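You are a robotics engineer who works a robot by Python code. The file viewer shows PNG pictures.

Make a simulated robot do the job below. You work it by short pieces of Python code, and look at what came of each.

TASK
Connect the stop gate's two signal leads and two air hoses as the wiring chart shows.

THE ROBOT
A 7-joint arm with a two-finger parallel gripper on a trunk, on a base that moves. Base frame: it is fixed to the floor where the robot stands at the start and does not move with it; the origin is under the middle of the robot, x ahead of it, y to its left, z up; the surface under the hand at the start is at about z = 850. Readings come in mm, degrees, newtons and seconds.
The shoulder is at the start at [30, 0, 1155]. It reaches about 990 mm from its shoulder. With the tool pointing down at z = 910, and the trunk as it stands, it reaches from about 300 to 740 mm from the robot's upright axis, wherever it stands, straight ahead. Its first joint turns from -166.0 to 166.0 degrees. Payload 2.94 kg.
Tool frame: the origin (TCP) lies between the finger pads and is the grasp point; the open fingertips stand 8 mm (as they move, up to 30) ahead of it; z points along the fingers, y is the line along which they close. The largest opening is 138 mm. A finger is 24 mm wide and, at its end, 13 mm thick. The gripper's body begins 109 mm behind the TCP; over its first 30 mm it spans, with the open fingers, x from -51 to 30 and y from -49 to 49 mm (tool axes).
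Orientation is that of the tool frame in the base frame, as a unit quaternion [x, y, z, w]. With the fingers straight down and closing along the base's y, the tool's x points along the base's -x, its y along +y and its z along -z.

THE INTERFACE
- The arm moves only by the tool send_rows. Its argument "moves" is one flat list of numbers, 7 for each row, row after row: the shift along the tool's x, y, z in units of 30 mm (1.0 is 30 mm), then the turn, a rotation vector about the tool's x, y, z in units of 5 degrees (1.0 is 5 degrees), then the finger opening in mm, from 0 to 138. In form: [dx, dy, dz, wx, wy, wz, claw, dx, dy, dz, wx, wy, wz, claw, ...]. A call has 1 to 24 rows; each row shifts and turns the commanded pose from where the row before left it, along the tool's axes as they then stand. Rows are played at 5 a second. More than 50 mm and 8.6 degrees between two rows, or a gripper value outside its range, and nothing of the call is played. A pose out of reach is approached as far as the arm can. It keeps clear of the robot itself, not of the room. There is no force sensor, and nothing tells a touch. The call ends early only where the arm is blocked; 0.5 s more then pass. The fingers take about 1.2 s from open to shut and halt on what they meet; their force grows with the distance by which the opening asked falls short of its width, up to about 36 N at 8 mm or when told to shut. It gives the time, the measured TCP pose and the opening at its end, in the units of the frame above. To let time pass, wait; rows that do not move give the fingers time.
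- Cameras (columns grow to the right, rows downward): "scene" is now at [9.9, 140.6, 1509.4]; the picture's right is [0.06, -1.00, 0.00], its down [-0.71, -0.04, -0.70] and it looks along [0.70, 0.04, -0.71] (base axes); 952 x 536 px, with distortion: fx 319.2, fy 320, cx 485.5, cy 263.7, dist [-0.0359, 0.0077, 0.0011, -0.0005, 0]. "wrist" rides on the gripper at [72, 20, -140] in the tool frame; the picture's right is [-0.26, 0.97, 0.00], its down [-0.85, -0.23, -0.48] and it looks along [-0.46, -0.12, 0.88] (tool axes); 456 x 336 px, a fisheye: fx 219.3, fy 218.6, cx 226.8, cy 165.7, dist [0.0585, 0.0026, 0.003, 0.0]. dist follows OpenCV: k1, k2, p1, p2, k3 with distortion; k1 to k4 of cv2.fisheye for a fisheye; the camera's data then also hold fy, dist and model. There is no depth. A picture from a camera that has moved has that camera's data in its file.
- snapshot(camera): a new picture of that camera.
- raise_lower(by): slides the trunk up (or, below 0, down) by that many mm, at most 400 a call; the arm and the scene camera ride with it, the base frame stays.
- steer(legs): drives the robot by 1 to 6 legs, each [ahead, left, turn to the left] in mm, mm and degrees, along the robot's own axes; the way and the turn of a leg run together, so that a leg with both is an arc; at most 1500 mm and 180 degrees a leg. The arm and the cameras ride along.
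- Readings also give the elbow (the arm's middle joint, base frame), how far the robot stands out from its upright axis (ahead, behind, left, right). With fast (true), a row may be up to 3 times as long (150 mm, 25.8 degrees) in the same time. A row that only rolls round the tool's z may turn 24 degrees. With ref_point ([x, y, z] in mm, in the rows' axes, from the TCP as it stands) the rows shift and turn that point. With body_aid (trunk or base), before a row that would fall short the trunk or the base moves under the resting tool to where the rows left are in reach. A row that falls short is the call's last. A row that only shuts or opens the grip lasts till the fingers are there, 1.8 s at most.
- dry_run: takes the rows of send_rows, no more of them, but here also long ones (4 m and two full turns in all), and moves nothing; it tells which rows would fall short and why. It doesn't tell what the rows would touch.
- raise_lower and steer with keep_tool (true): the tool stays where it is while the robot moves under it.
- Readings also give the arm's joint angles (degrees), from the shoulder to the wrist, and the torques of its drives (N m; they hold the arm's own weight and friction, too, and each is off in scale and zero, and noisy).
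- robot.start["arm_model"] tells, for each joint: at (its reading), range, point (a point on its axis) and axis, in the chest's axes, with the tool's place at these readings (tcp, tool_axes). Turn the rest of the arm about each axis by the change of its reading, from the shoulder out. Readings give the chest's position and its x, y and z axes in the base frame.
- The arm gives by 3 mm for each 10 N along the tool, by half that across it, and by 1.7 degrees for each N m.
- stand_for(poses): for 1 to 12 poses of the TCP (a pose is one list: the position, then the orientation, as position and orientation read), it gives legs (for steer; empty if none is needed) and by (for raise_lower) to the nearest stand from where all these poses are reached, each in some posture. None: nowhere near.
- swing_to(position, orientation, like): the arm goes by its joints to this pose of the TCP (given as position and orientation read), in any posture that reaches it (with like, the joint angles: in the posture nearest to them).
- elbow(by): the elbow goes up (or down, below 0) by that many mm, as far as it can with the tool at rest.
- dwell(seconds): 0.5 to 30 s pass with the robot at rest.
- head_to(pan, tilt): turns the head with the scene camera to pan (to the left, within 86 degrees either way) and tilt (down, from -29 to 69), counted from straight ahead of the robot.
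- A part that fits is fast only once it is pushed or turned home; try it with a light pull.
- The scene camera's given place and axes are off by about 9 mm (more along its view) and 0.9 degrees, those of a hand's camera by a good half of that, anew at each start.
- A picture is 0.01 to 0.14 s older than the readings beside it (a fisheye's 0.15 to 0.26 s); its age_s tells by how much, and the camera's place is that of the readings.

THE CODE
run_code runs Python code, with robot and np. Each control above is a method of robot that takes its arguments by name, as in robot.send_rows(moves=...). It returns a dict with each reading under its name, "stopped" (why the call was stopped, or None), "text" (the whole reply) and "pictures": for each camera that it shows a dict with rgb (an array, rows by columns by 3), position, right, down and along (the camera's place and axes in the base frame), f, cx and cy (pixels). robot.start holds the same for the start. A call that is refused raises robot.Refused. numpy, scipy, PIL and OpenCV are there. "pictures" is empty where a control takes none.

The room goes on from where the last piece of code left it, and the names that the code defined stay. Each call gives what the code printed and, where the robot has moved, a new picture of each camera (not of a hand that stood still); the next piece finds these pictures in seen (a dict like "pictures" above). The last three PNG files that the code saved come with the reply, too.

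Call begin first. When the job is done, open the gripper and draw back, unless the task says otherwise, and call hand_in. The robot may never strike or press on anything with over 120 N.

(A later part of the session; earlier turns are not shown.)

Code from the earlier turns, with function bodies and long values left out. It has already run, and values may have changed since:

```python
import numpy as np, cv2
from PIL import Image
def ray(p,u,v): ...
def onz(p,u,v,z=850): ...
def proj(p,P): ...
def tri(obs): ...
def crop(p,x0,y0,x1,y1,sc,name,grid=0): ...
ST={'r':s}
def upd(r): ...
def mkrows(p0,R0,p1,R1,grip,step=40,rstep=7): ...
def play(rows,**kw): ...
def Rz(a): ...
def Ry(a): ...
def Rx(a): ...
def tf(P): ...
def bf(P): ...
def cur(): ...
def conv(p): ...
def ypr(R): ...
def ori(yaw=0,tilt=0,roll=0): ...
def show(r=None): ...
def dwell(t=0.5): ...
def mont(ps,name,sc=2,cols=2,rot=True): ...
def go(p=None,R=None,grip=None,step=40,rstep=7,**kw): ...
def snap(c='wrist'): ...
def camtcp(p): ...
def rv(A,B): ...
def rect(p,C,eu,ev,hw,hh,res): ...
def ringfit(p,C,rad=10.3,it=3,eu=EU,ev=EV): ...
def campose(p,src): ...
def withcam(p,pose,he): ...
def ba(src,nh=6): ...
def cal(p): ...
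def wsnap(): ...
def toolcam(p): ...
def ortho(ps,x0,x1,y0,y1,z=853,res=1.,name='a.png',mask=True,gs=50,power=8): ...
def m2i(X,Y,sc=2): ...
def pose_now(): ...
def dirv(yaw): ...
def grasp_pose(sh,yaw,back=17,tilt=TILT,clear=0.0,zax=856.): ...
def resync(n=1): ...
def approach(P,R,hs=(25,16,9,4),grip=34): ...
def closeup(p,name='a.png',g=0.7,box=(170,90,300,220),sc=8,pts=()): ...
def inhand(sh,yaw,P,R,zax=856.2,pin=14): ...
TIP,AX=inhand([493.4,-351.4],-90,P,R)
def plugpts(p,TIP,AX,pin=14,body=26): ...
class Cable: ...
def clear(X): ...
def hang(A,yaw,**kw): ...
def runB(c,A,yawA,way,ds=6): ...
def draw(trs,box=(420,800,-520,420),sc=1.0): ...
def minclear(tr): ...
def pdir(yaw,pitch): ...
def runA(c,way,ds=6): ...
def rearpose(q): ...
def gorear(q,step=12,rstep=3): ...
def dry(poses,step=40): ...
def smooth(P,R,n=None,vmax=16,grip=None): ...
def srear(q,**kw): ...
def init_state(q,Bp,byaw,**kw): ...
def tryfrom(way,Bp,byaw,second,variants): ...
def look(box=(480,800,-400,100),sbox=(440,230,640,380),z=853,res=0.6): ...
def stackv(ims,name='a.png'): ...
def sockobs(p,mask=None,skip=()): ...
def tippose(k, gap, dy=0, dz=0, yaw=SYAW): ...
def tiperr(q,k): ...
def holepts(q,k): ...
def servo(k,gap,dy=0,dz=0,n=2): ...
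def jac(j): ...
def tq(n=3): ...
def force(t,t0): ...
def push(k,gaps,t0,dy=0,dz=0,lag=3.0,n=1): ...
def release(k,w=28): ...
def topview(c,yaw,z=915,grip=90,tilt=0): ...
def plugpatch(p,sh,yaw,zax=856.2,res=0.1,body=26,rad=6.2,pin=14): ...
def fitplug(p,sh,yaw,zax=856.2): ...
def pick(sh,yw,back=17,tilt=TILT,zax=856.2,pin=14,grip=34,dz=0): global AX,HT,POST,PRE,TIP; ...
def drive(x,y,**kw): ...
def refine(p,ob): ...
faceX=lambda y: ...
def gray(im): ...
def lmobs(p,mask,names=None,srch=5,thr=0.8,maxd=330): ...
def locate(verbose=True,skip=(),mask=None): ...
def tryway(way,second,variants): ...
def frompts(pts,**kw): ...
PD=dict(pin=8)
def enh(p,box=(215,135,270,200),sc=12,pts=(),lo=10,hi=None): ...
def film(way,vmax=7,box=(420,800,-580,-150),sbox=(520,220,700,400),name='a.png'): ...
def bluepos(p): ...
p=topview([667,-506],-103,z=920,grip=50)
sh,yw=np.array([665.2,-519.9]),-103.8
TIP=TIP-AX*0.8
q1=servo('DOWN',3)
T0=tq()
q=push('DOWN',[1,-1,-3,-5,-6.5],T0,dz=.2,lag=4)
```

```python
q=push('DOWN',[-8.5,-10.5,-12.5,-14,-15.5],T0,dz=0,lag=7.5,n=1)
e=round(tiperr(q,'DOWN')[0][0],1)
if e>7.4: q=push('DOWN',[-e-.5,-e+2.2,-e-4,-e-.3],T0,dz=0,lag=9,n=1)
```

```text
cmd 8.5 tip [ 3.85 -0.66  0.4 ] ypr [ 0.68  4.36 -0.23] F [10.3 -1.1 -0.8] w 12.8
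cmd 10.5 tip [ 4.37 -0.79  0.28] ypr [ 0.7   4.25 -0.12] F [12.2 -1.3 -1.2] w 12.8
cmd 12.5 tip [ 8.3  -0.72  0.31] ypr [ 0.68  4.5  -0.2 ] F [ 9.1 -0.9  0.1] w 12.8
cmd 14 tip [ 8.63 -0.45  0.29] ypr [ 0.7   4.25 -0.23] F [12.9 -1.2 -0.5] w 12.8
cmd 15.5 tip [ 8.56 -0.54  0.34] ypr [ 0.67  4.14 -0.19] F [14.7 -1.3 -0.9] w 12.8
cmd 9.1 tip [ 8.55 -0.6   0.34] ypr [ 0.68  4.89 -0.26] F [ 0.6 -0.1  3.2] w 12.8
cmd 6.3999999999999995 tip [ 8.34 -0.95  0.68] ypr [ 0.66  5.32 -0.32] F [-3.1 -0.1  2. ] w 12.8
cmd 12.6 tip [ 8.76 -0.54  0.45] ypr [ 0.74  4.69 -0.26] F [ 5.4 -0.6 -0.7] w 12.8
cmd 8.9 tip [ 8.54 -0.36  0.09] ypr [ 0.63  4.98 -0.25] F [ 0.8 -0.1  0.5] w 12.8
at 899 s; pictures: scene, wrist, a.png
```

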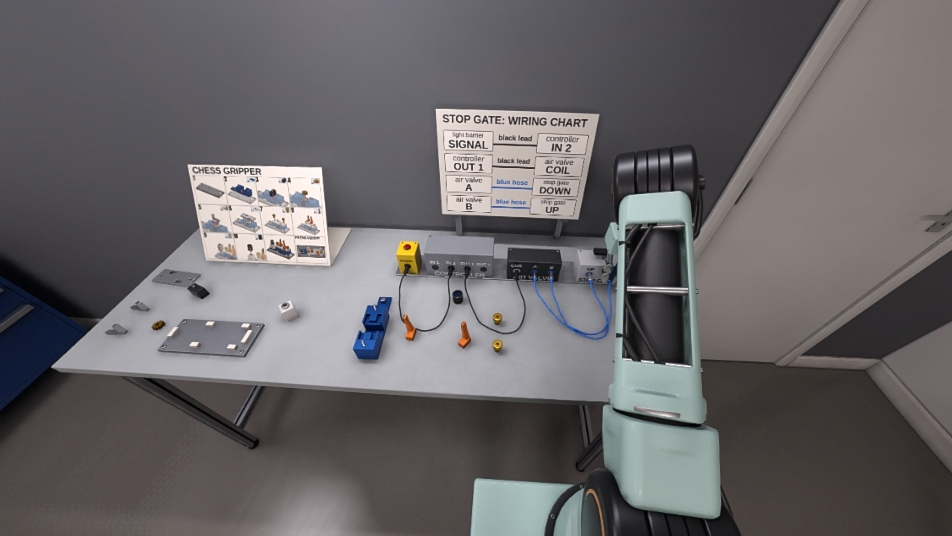

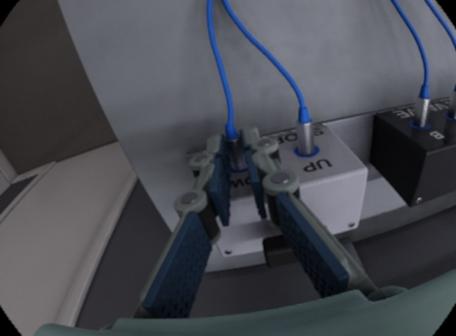

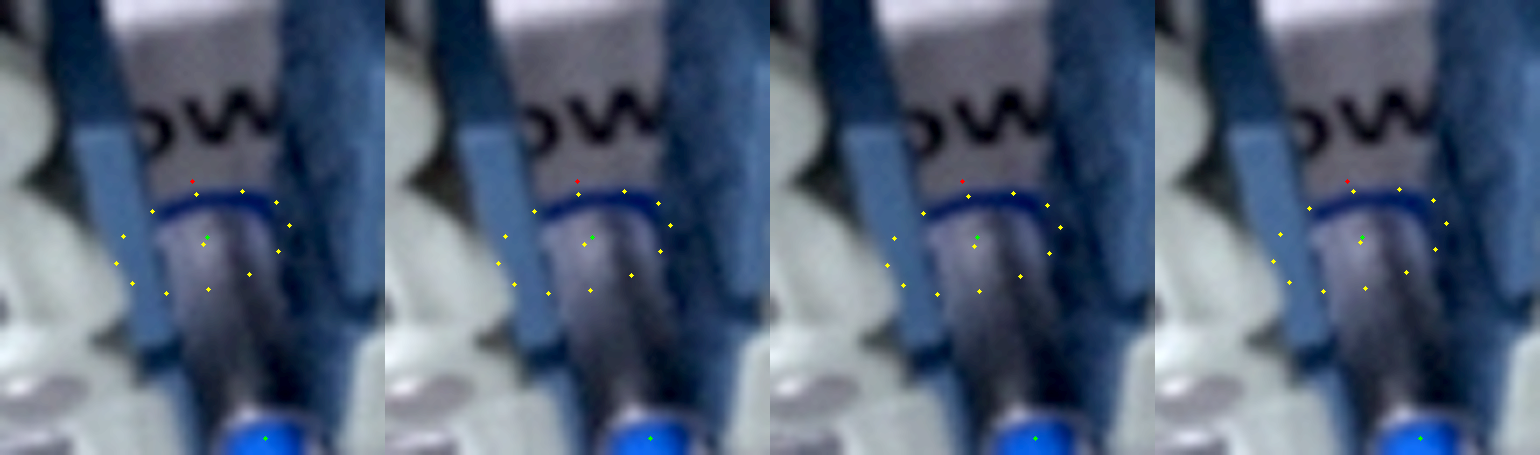

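```python
release('DOWN',24)
show()
```

```text
t 902.5 p [ 748.71 -439.49  998.6 ] yaw,tilt,roll [ 0.69  5.05 -0.19] w 23.5 j [1.9, 50.3, -25.5, 75.8, 25.8, 54.5, -33.5] base [ 121.98 -261.16] -0.1 chest z 1216.6
at 902 s; pictures: scene, wrist
```

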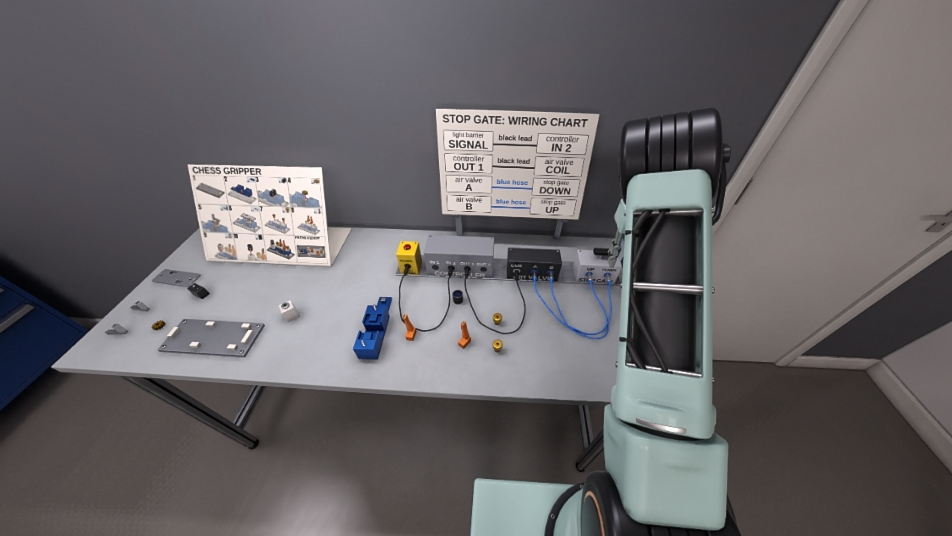

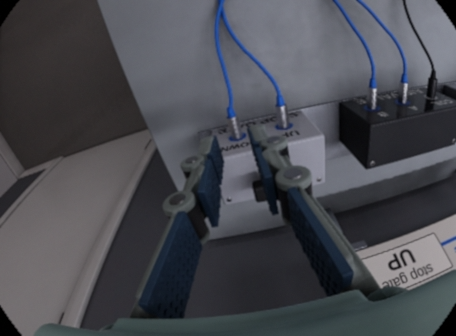

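```python
go([715,-420,1015],ori(0,10),step=20)
go(grip=138);dwell()
SV=[]
for y in (-412,-250,-170):
    go([700,y,1010],ori(0,20),grip=138);dwell()
    SV.append(wsnap());show()
mont(SV,'a.png',2,2)
```

```text
t 906.9 p [ 699.76 -410.76 1011.2 ] yaw,tilt,roll [ 0.31 20.   -0.22] w 137.7 j [4.4, 33.1, -17.4, 105.8, 35.3, 27.2, -47.4] base [ 121.98 -261.16] -0.1 chest z 1216.6
t 908.8 p [ 700.08 -249.69 1010.8 ] yaw,tilt,roll [ 0.31 20.   -0.22] w 137.7 j [-21.2, 31.5, -24.3, 111.1, 31.9, 22.4, -25.8] base [ 121.98 -261.16] -0.1 chest z 1216.9
t 910.1 p [ 699.28 -169.82 1011.  ] yaw,tilt,roll [ 0.31 20.   -0.22] w 137.7 j [-34.5, 33.3, -28.7, 109.4, 28.8, 23.3, -12.6] base [ 121.98 -261.16] -0.1 chest z 1216.9
at 910 s; pictures: scene, wrist, a.png
```

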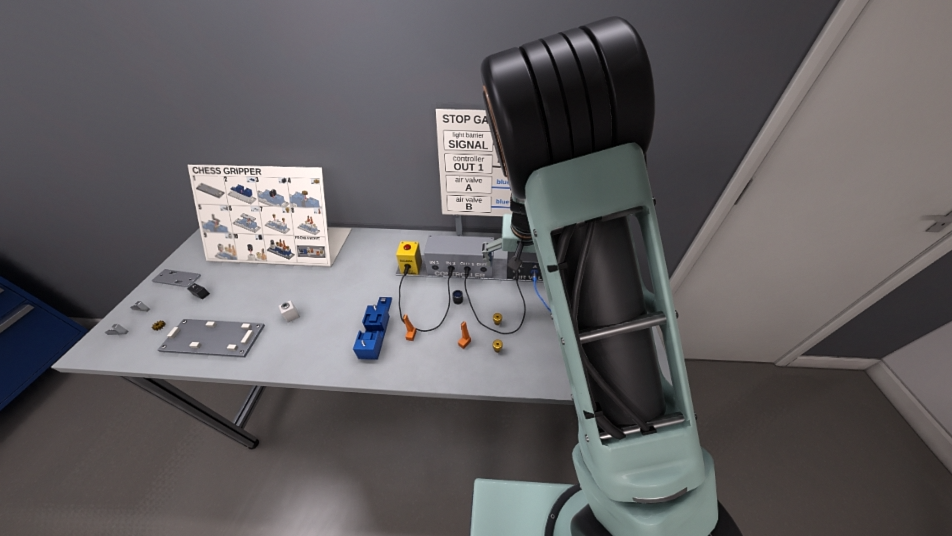

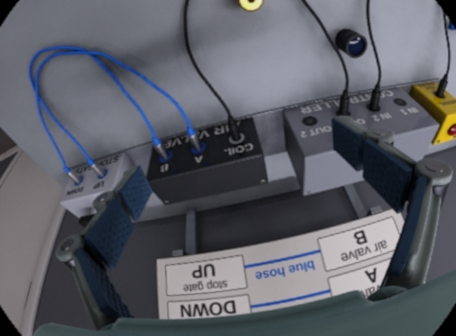

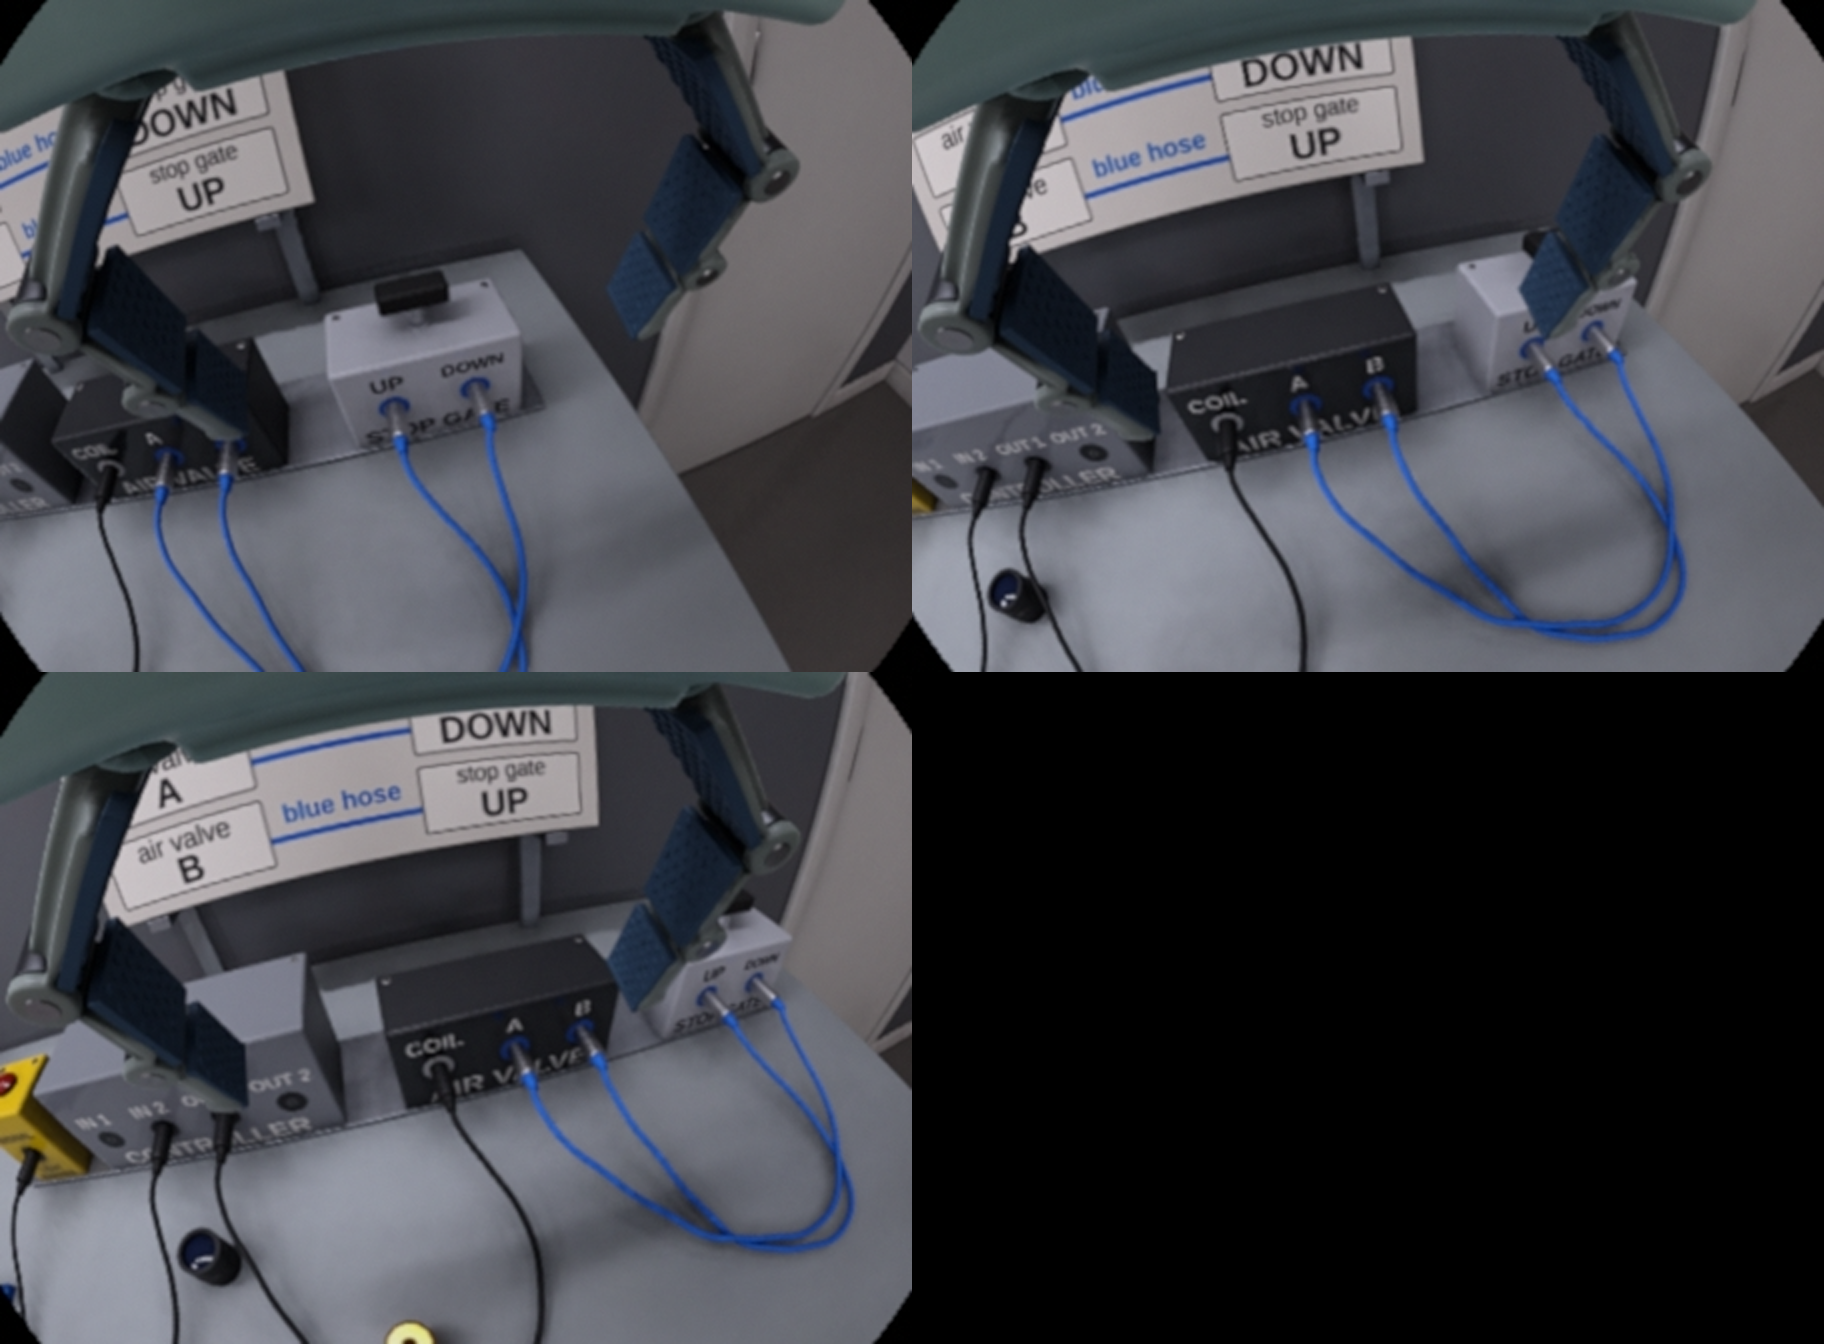

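```python
SV2=[]
go([740,-170,1015],ori(0,0),step=25)
for y in (120,-20,-215,-430):
    go([740,y,1015],ori(0,0),grip=138);dwell()
    SV2.append(wsnap());show()
ortho(SV2,690,830,-490,200,z=894,res=0.4,name='a.png',gs=20)
mont(SV2,'b.png',2,2)
```

```text
t 914.0 p [ 739.05  119.96 1013.6 ] yaw,tilt,roll [ 0.21 -0.13 -0.1 ] w 137.7 j [-39.5, 71.4, -26.3, 29.2, 25.1, 82.4, 26.5] base [ 121.98 -261.16] -0.1 chest z 1217.5
t 915.7 p [ 739.81  -17.75 1016.  ] yaw,tilt,roll [ 0.21 -0.13 -0.1 ] w 137.7 j [-37.1, 55.7, -28.9, 63.1, 25.6, 67.2, 8.9] base [ 121.98 -261.16] -0.1 chest z 1216.8
t 917.6 p [ 740.24 -212.75 1016.6 ] yaw,tilt,roll [ 0.21 -0.13 -0.1 ] w 137.7 j [-22.9, 48.3, -29.8, 77.7, 25.1, 60.7, -11.3] base [ 121.98 -261.16] -0.1 chest z 1216.8
t 919.7 p [ 742.66 -430.1  1016.2 ] yaw,tilt,roll [ 0.21 -0.13 -0.1 ] w 137.7 j [-1.4, 52.3, -31.0, 70.4, 26.7, 64.3, -31.4] base [ 121.98 -261.16] -0.1 chest z 1217.2
at 920 s; pictures: scene, wrist, a.png, b.png
```

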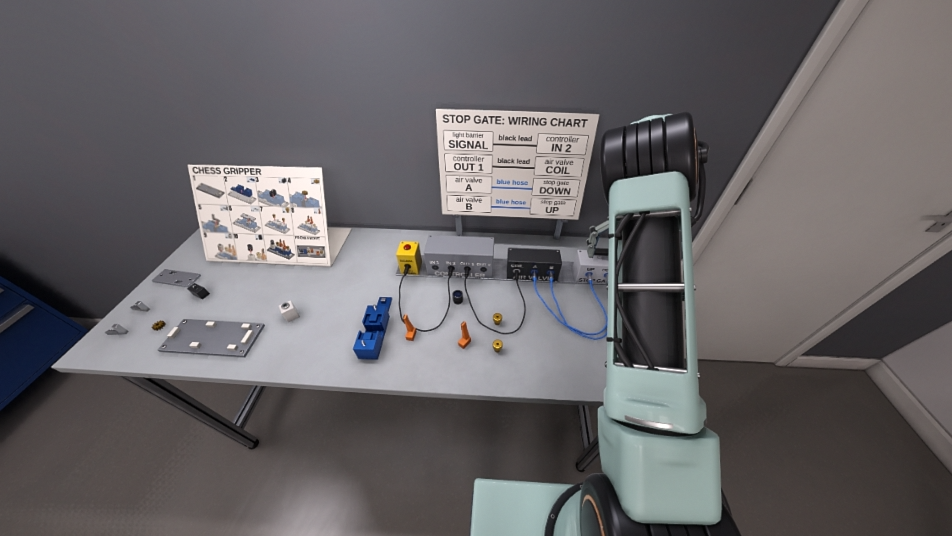

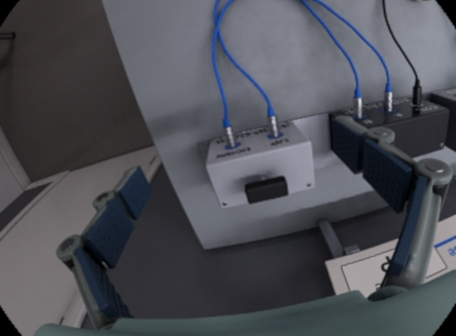

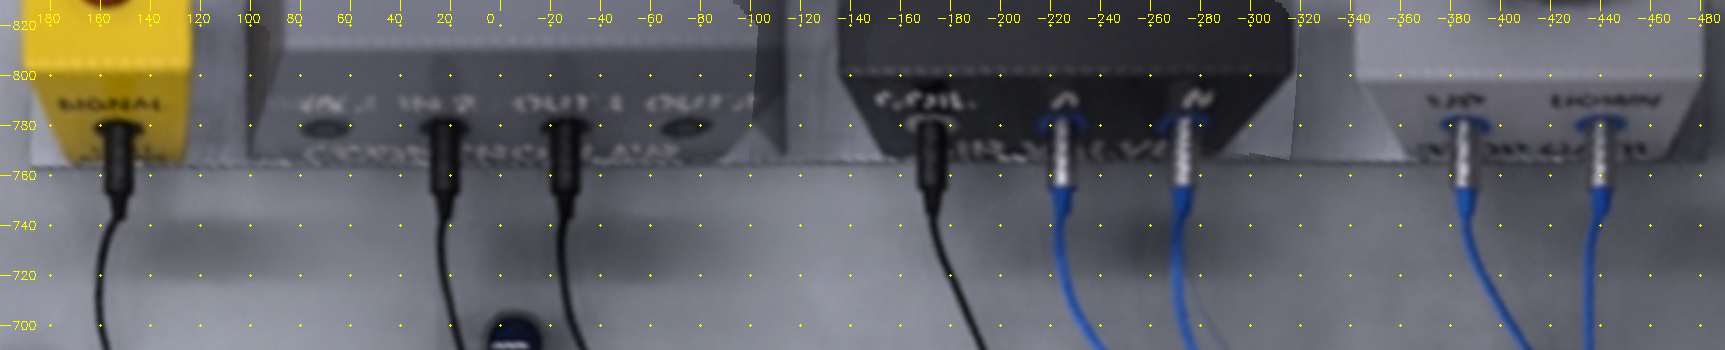

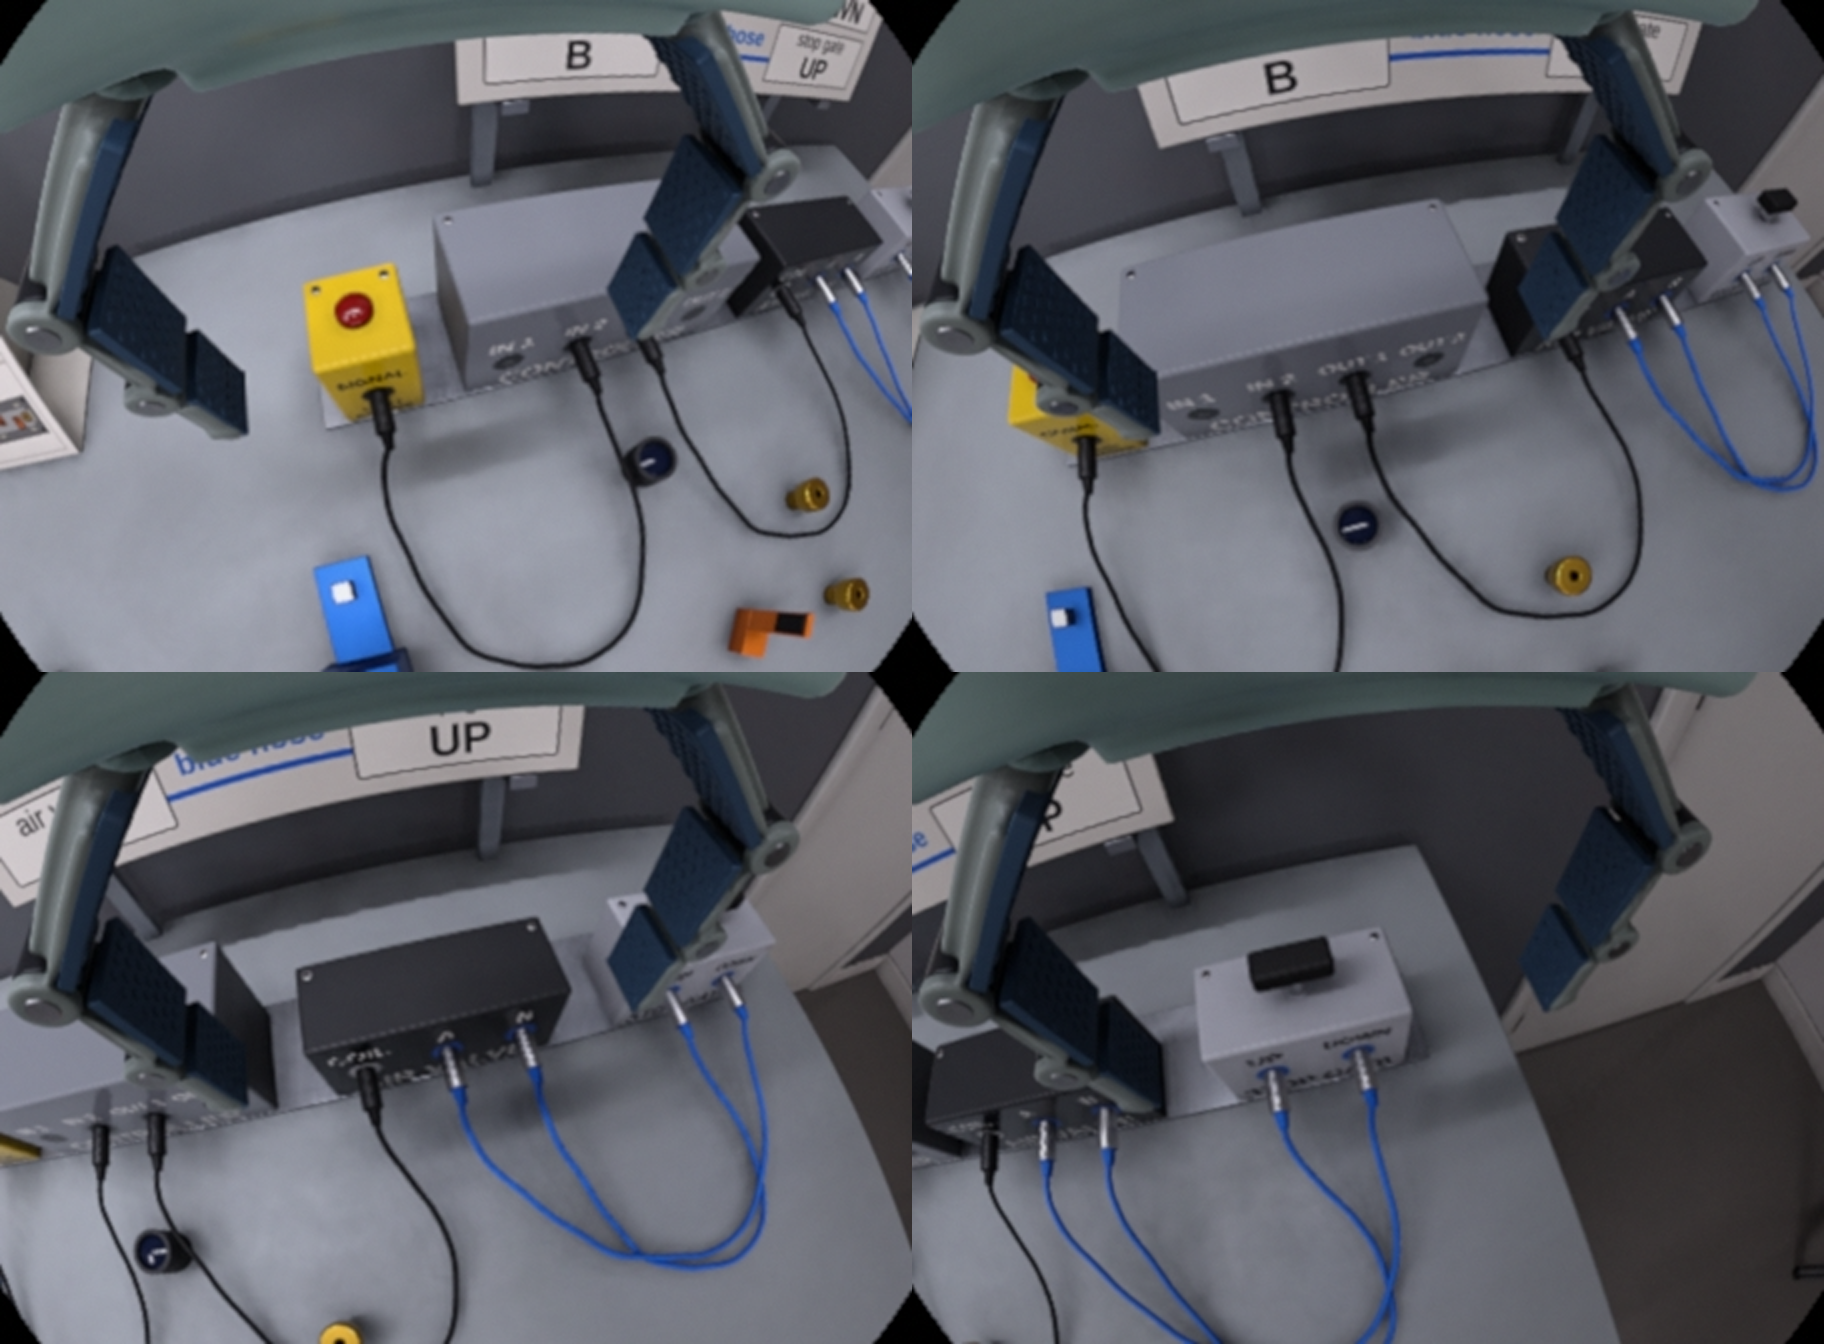

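```python
go([700,-440,1080],ori(0,0),grip=138)
go([540,-520,1120],ori(0,0),grip=138)
robot.dwell(seconds=4)
show()
s=snap('scene')
crop(s,330,95,670,385,4,'a.png');
```

```text
t 921.9 p [ 540.64 -520.23 1122.3 ] yaw,tilt,roll [ 0.21  0.11 -0.01] w 137.7 j [2.4, 23.0, -39.1, 102.3, 16.5, 60.4, -47.8] base [ 121.98 -261.16] -0.1 chest z 1216.7
at 926 s; pictures: scene, wrist, a.png
```

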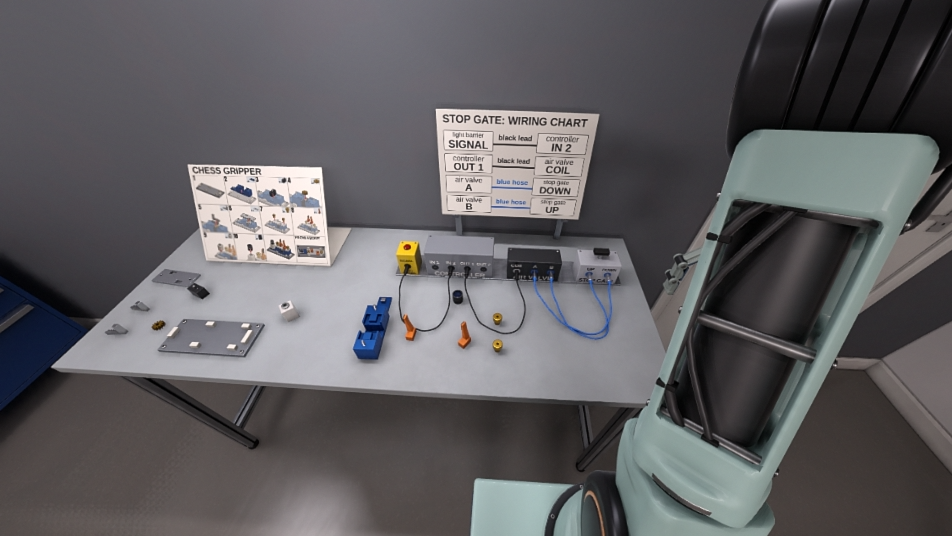

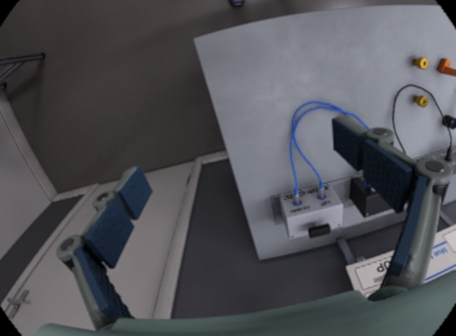

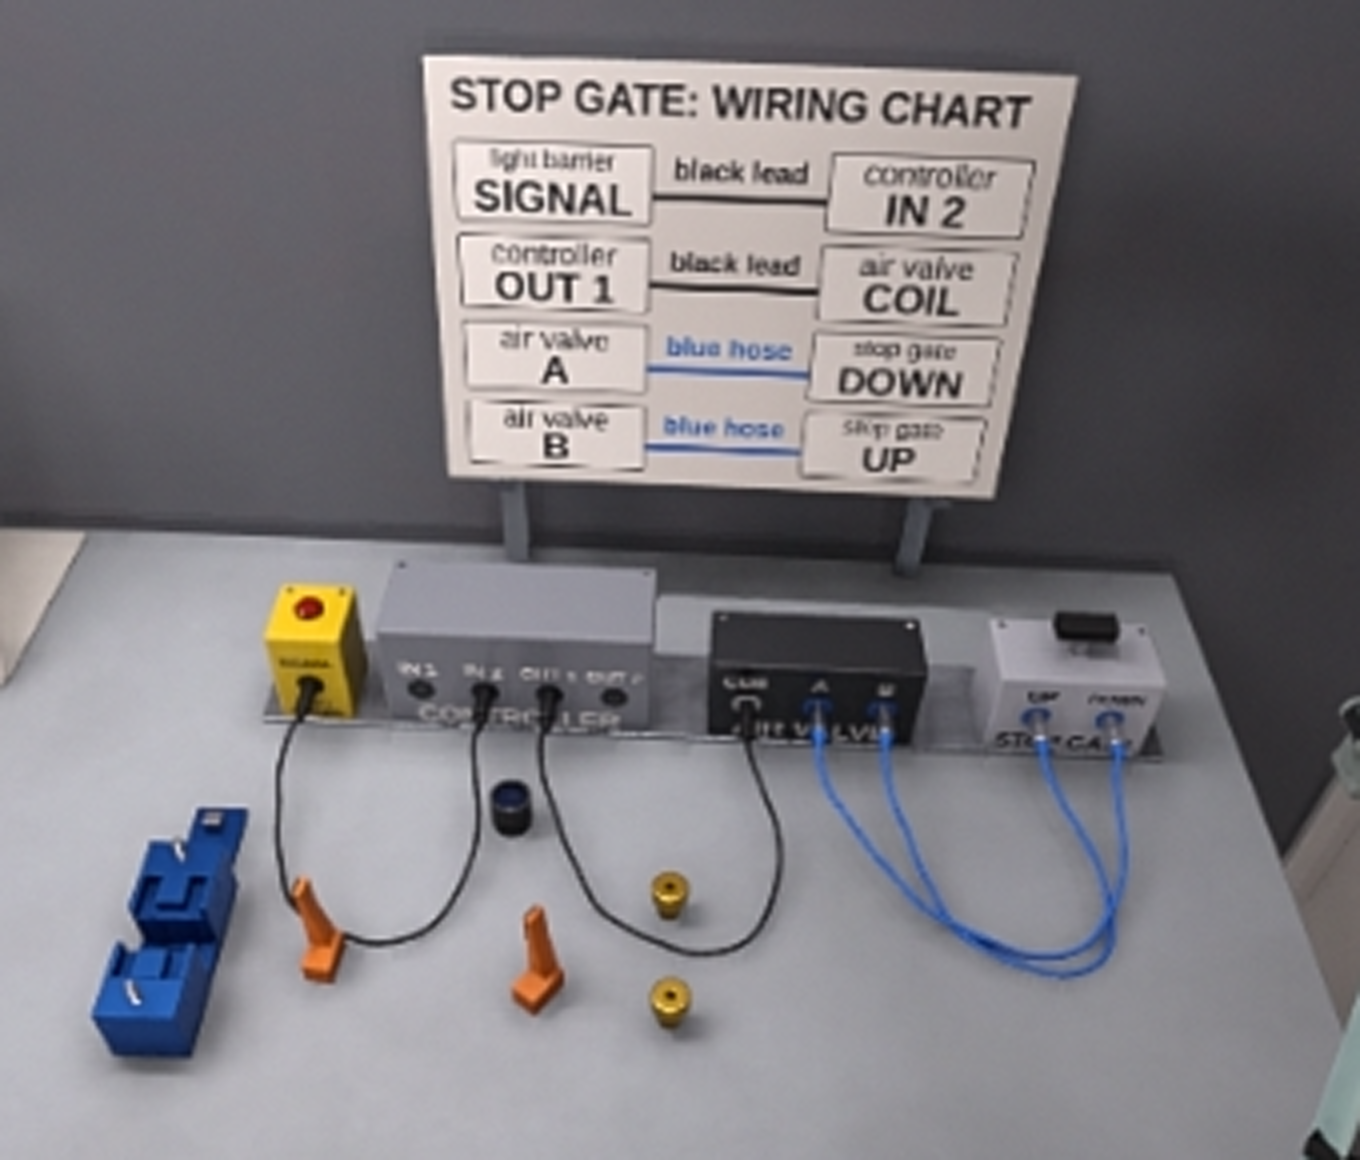

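Request:
hand_in()

```text
Handed in.
```

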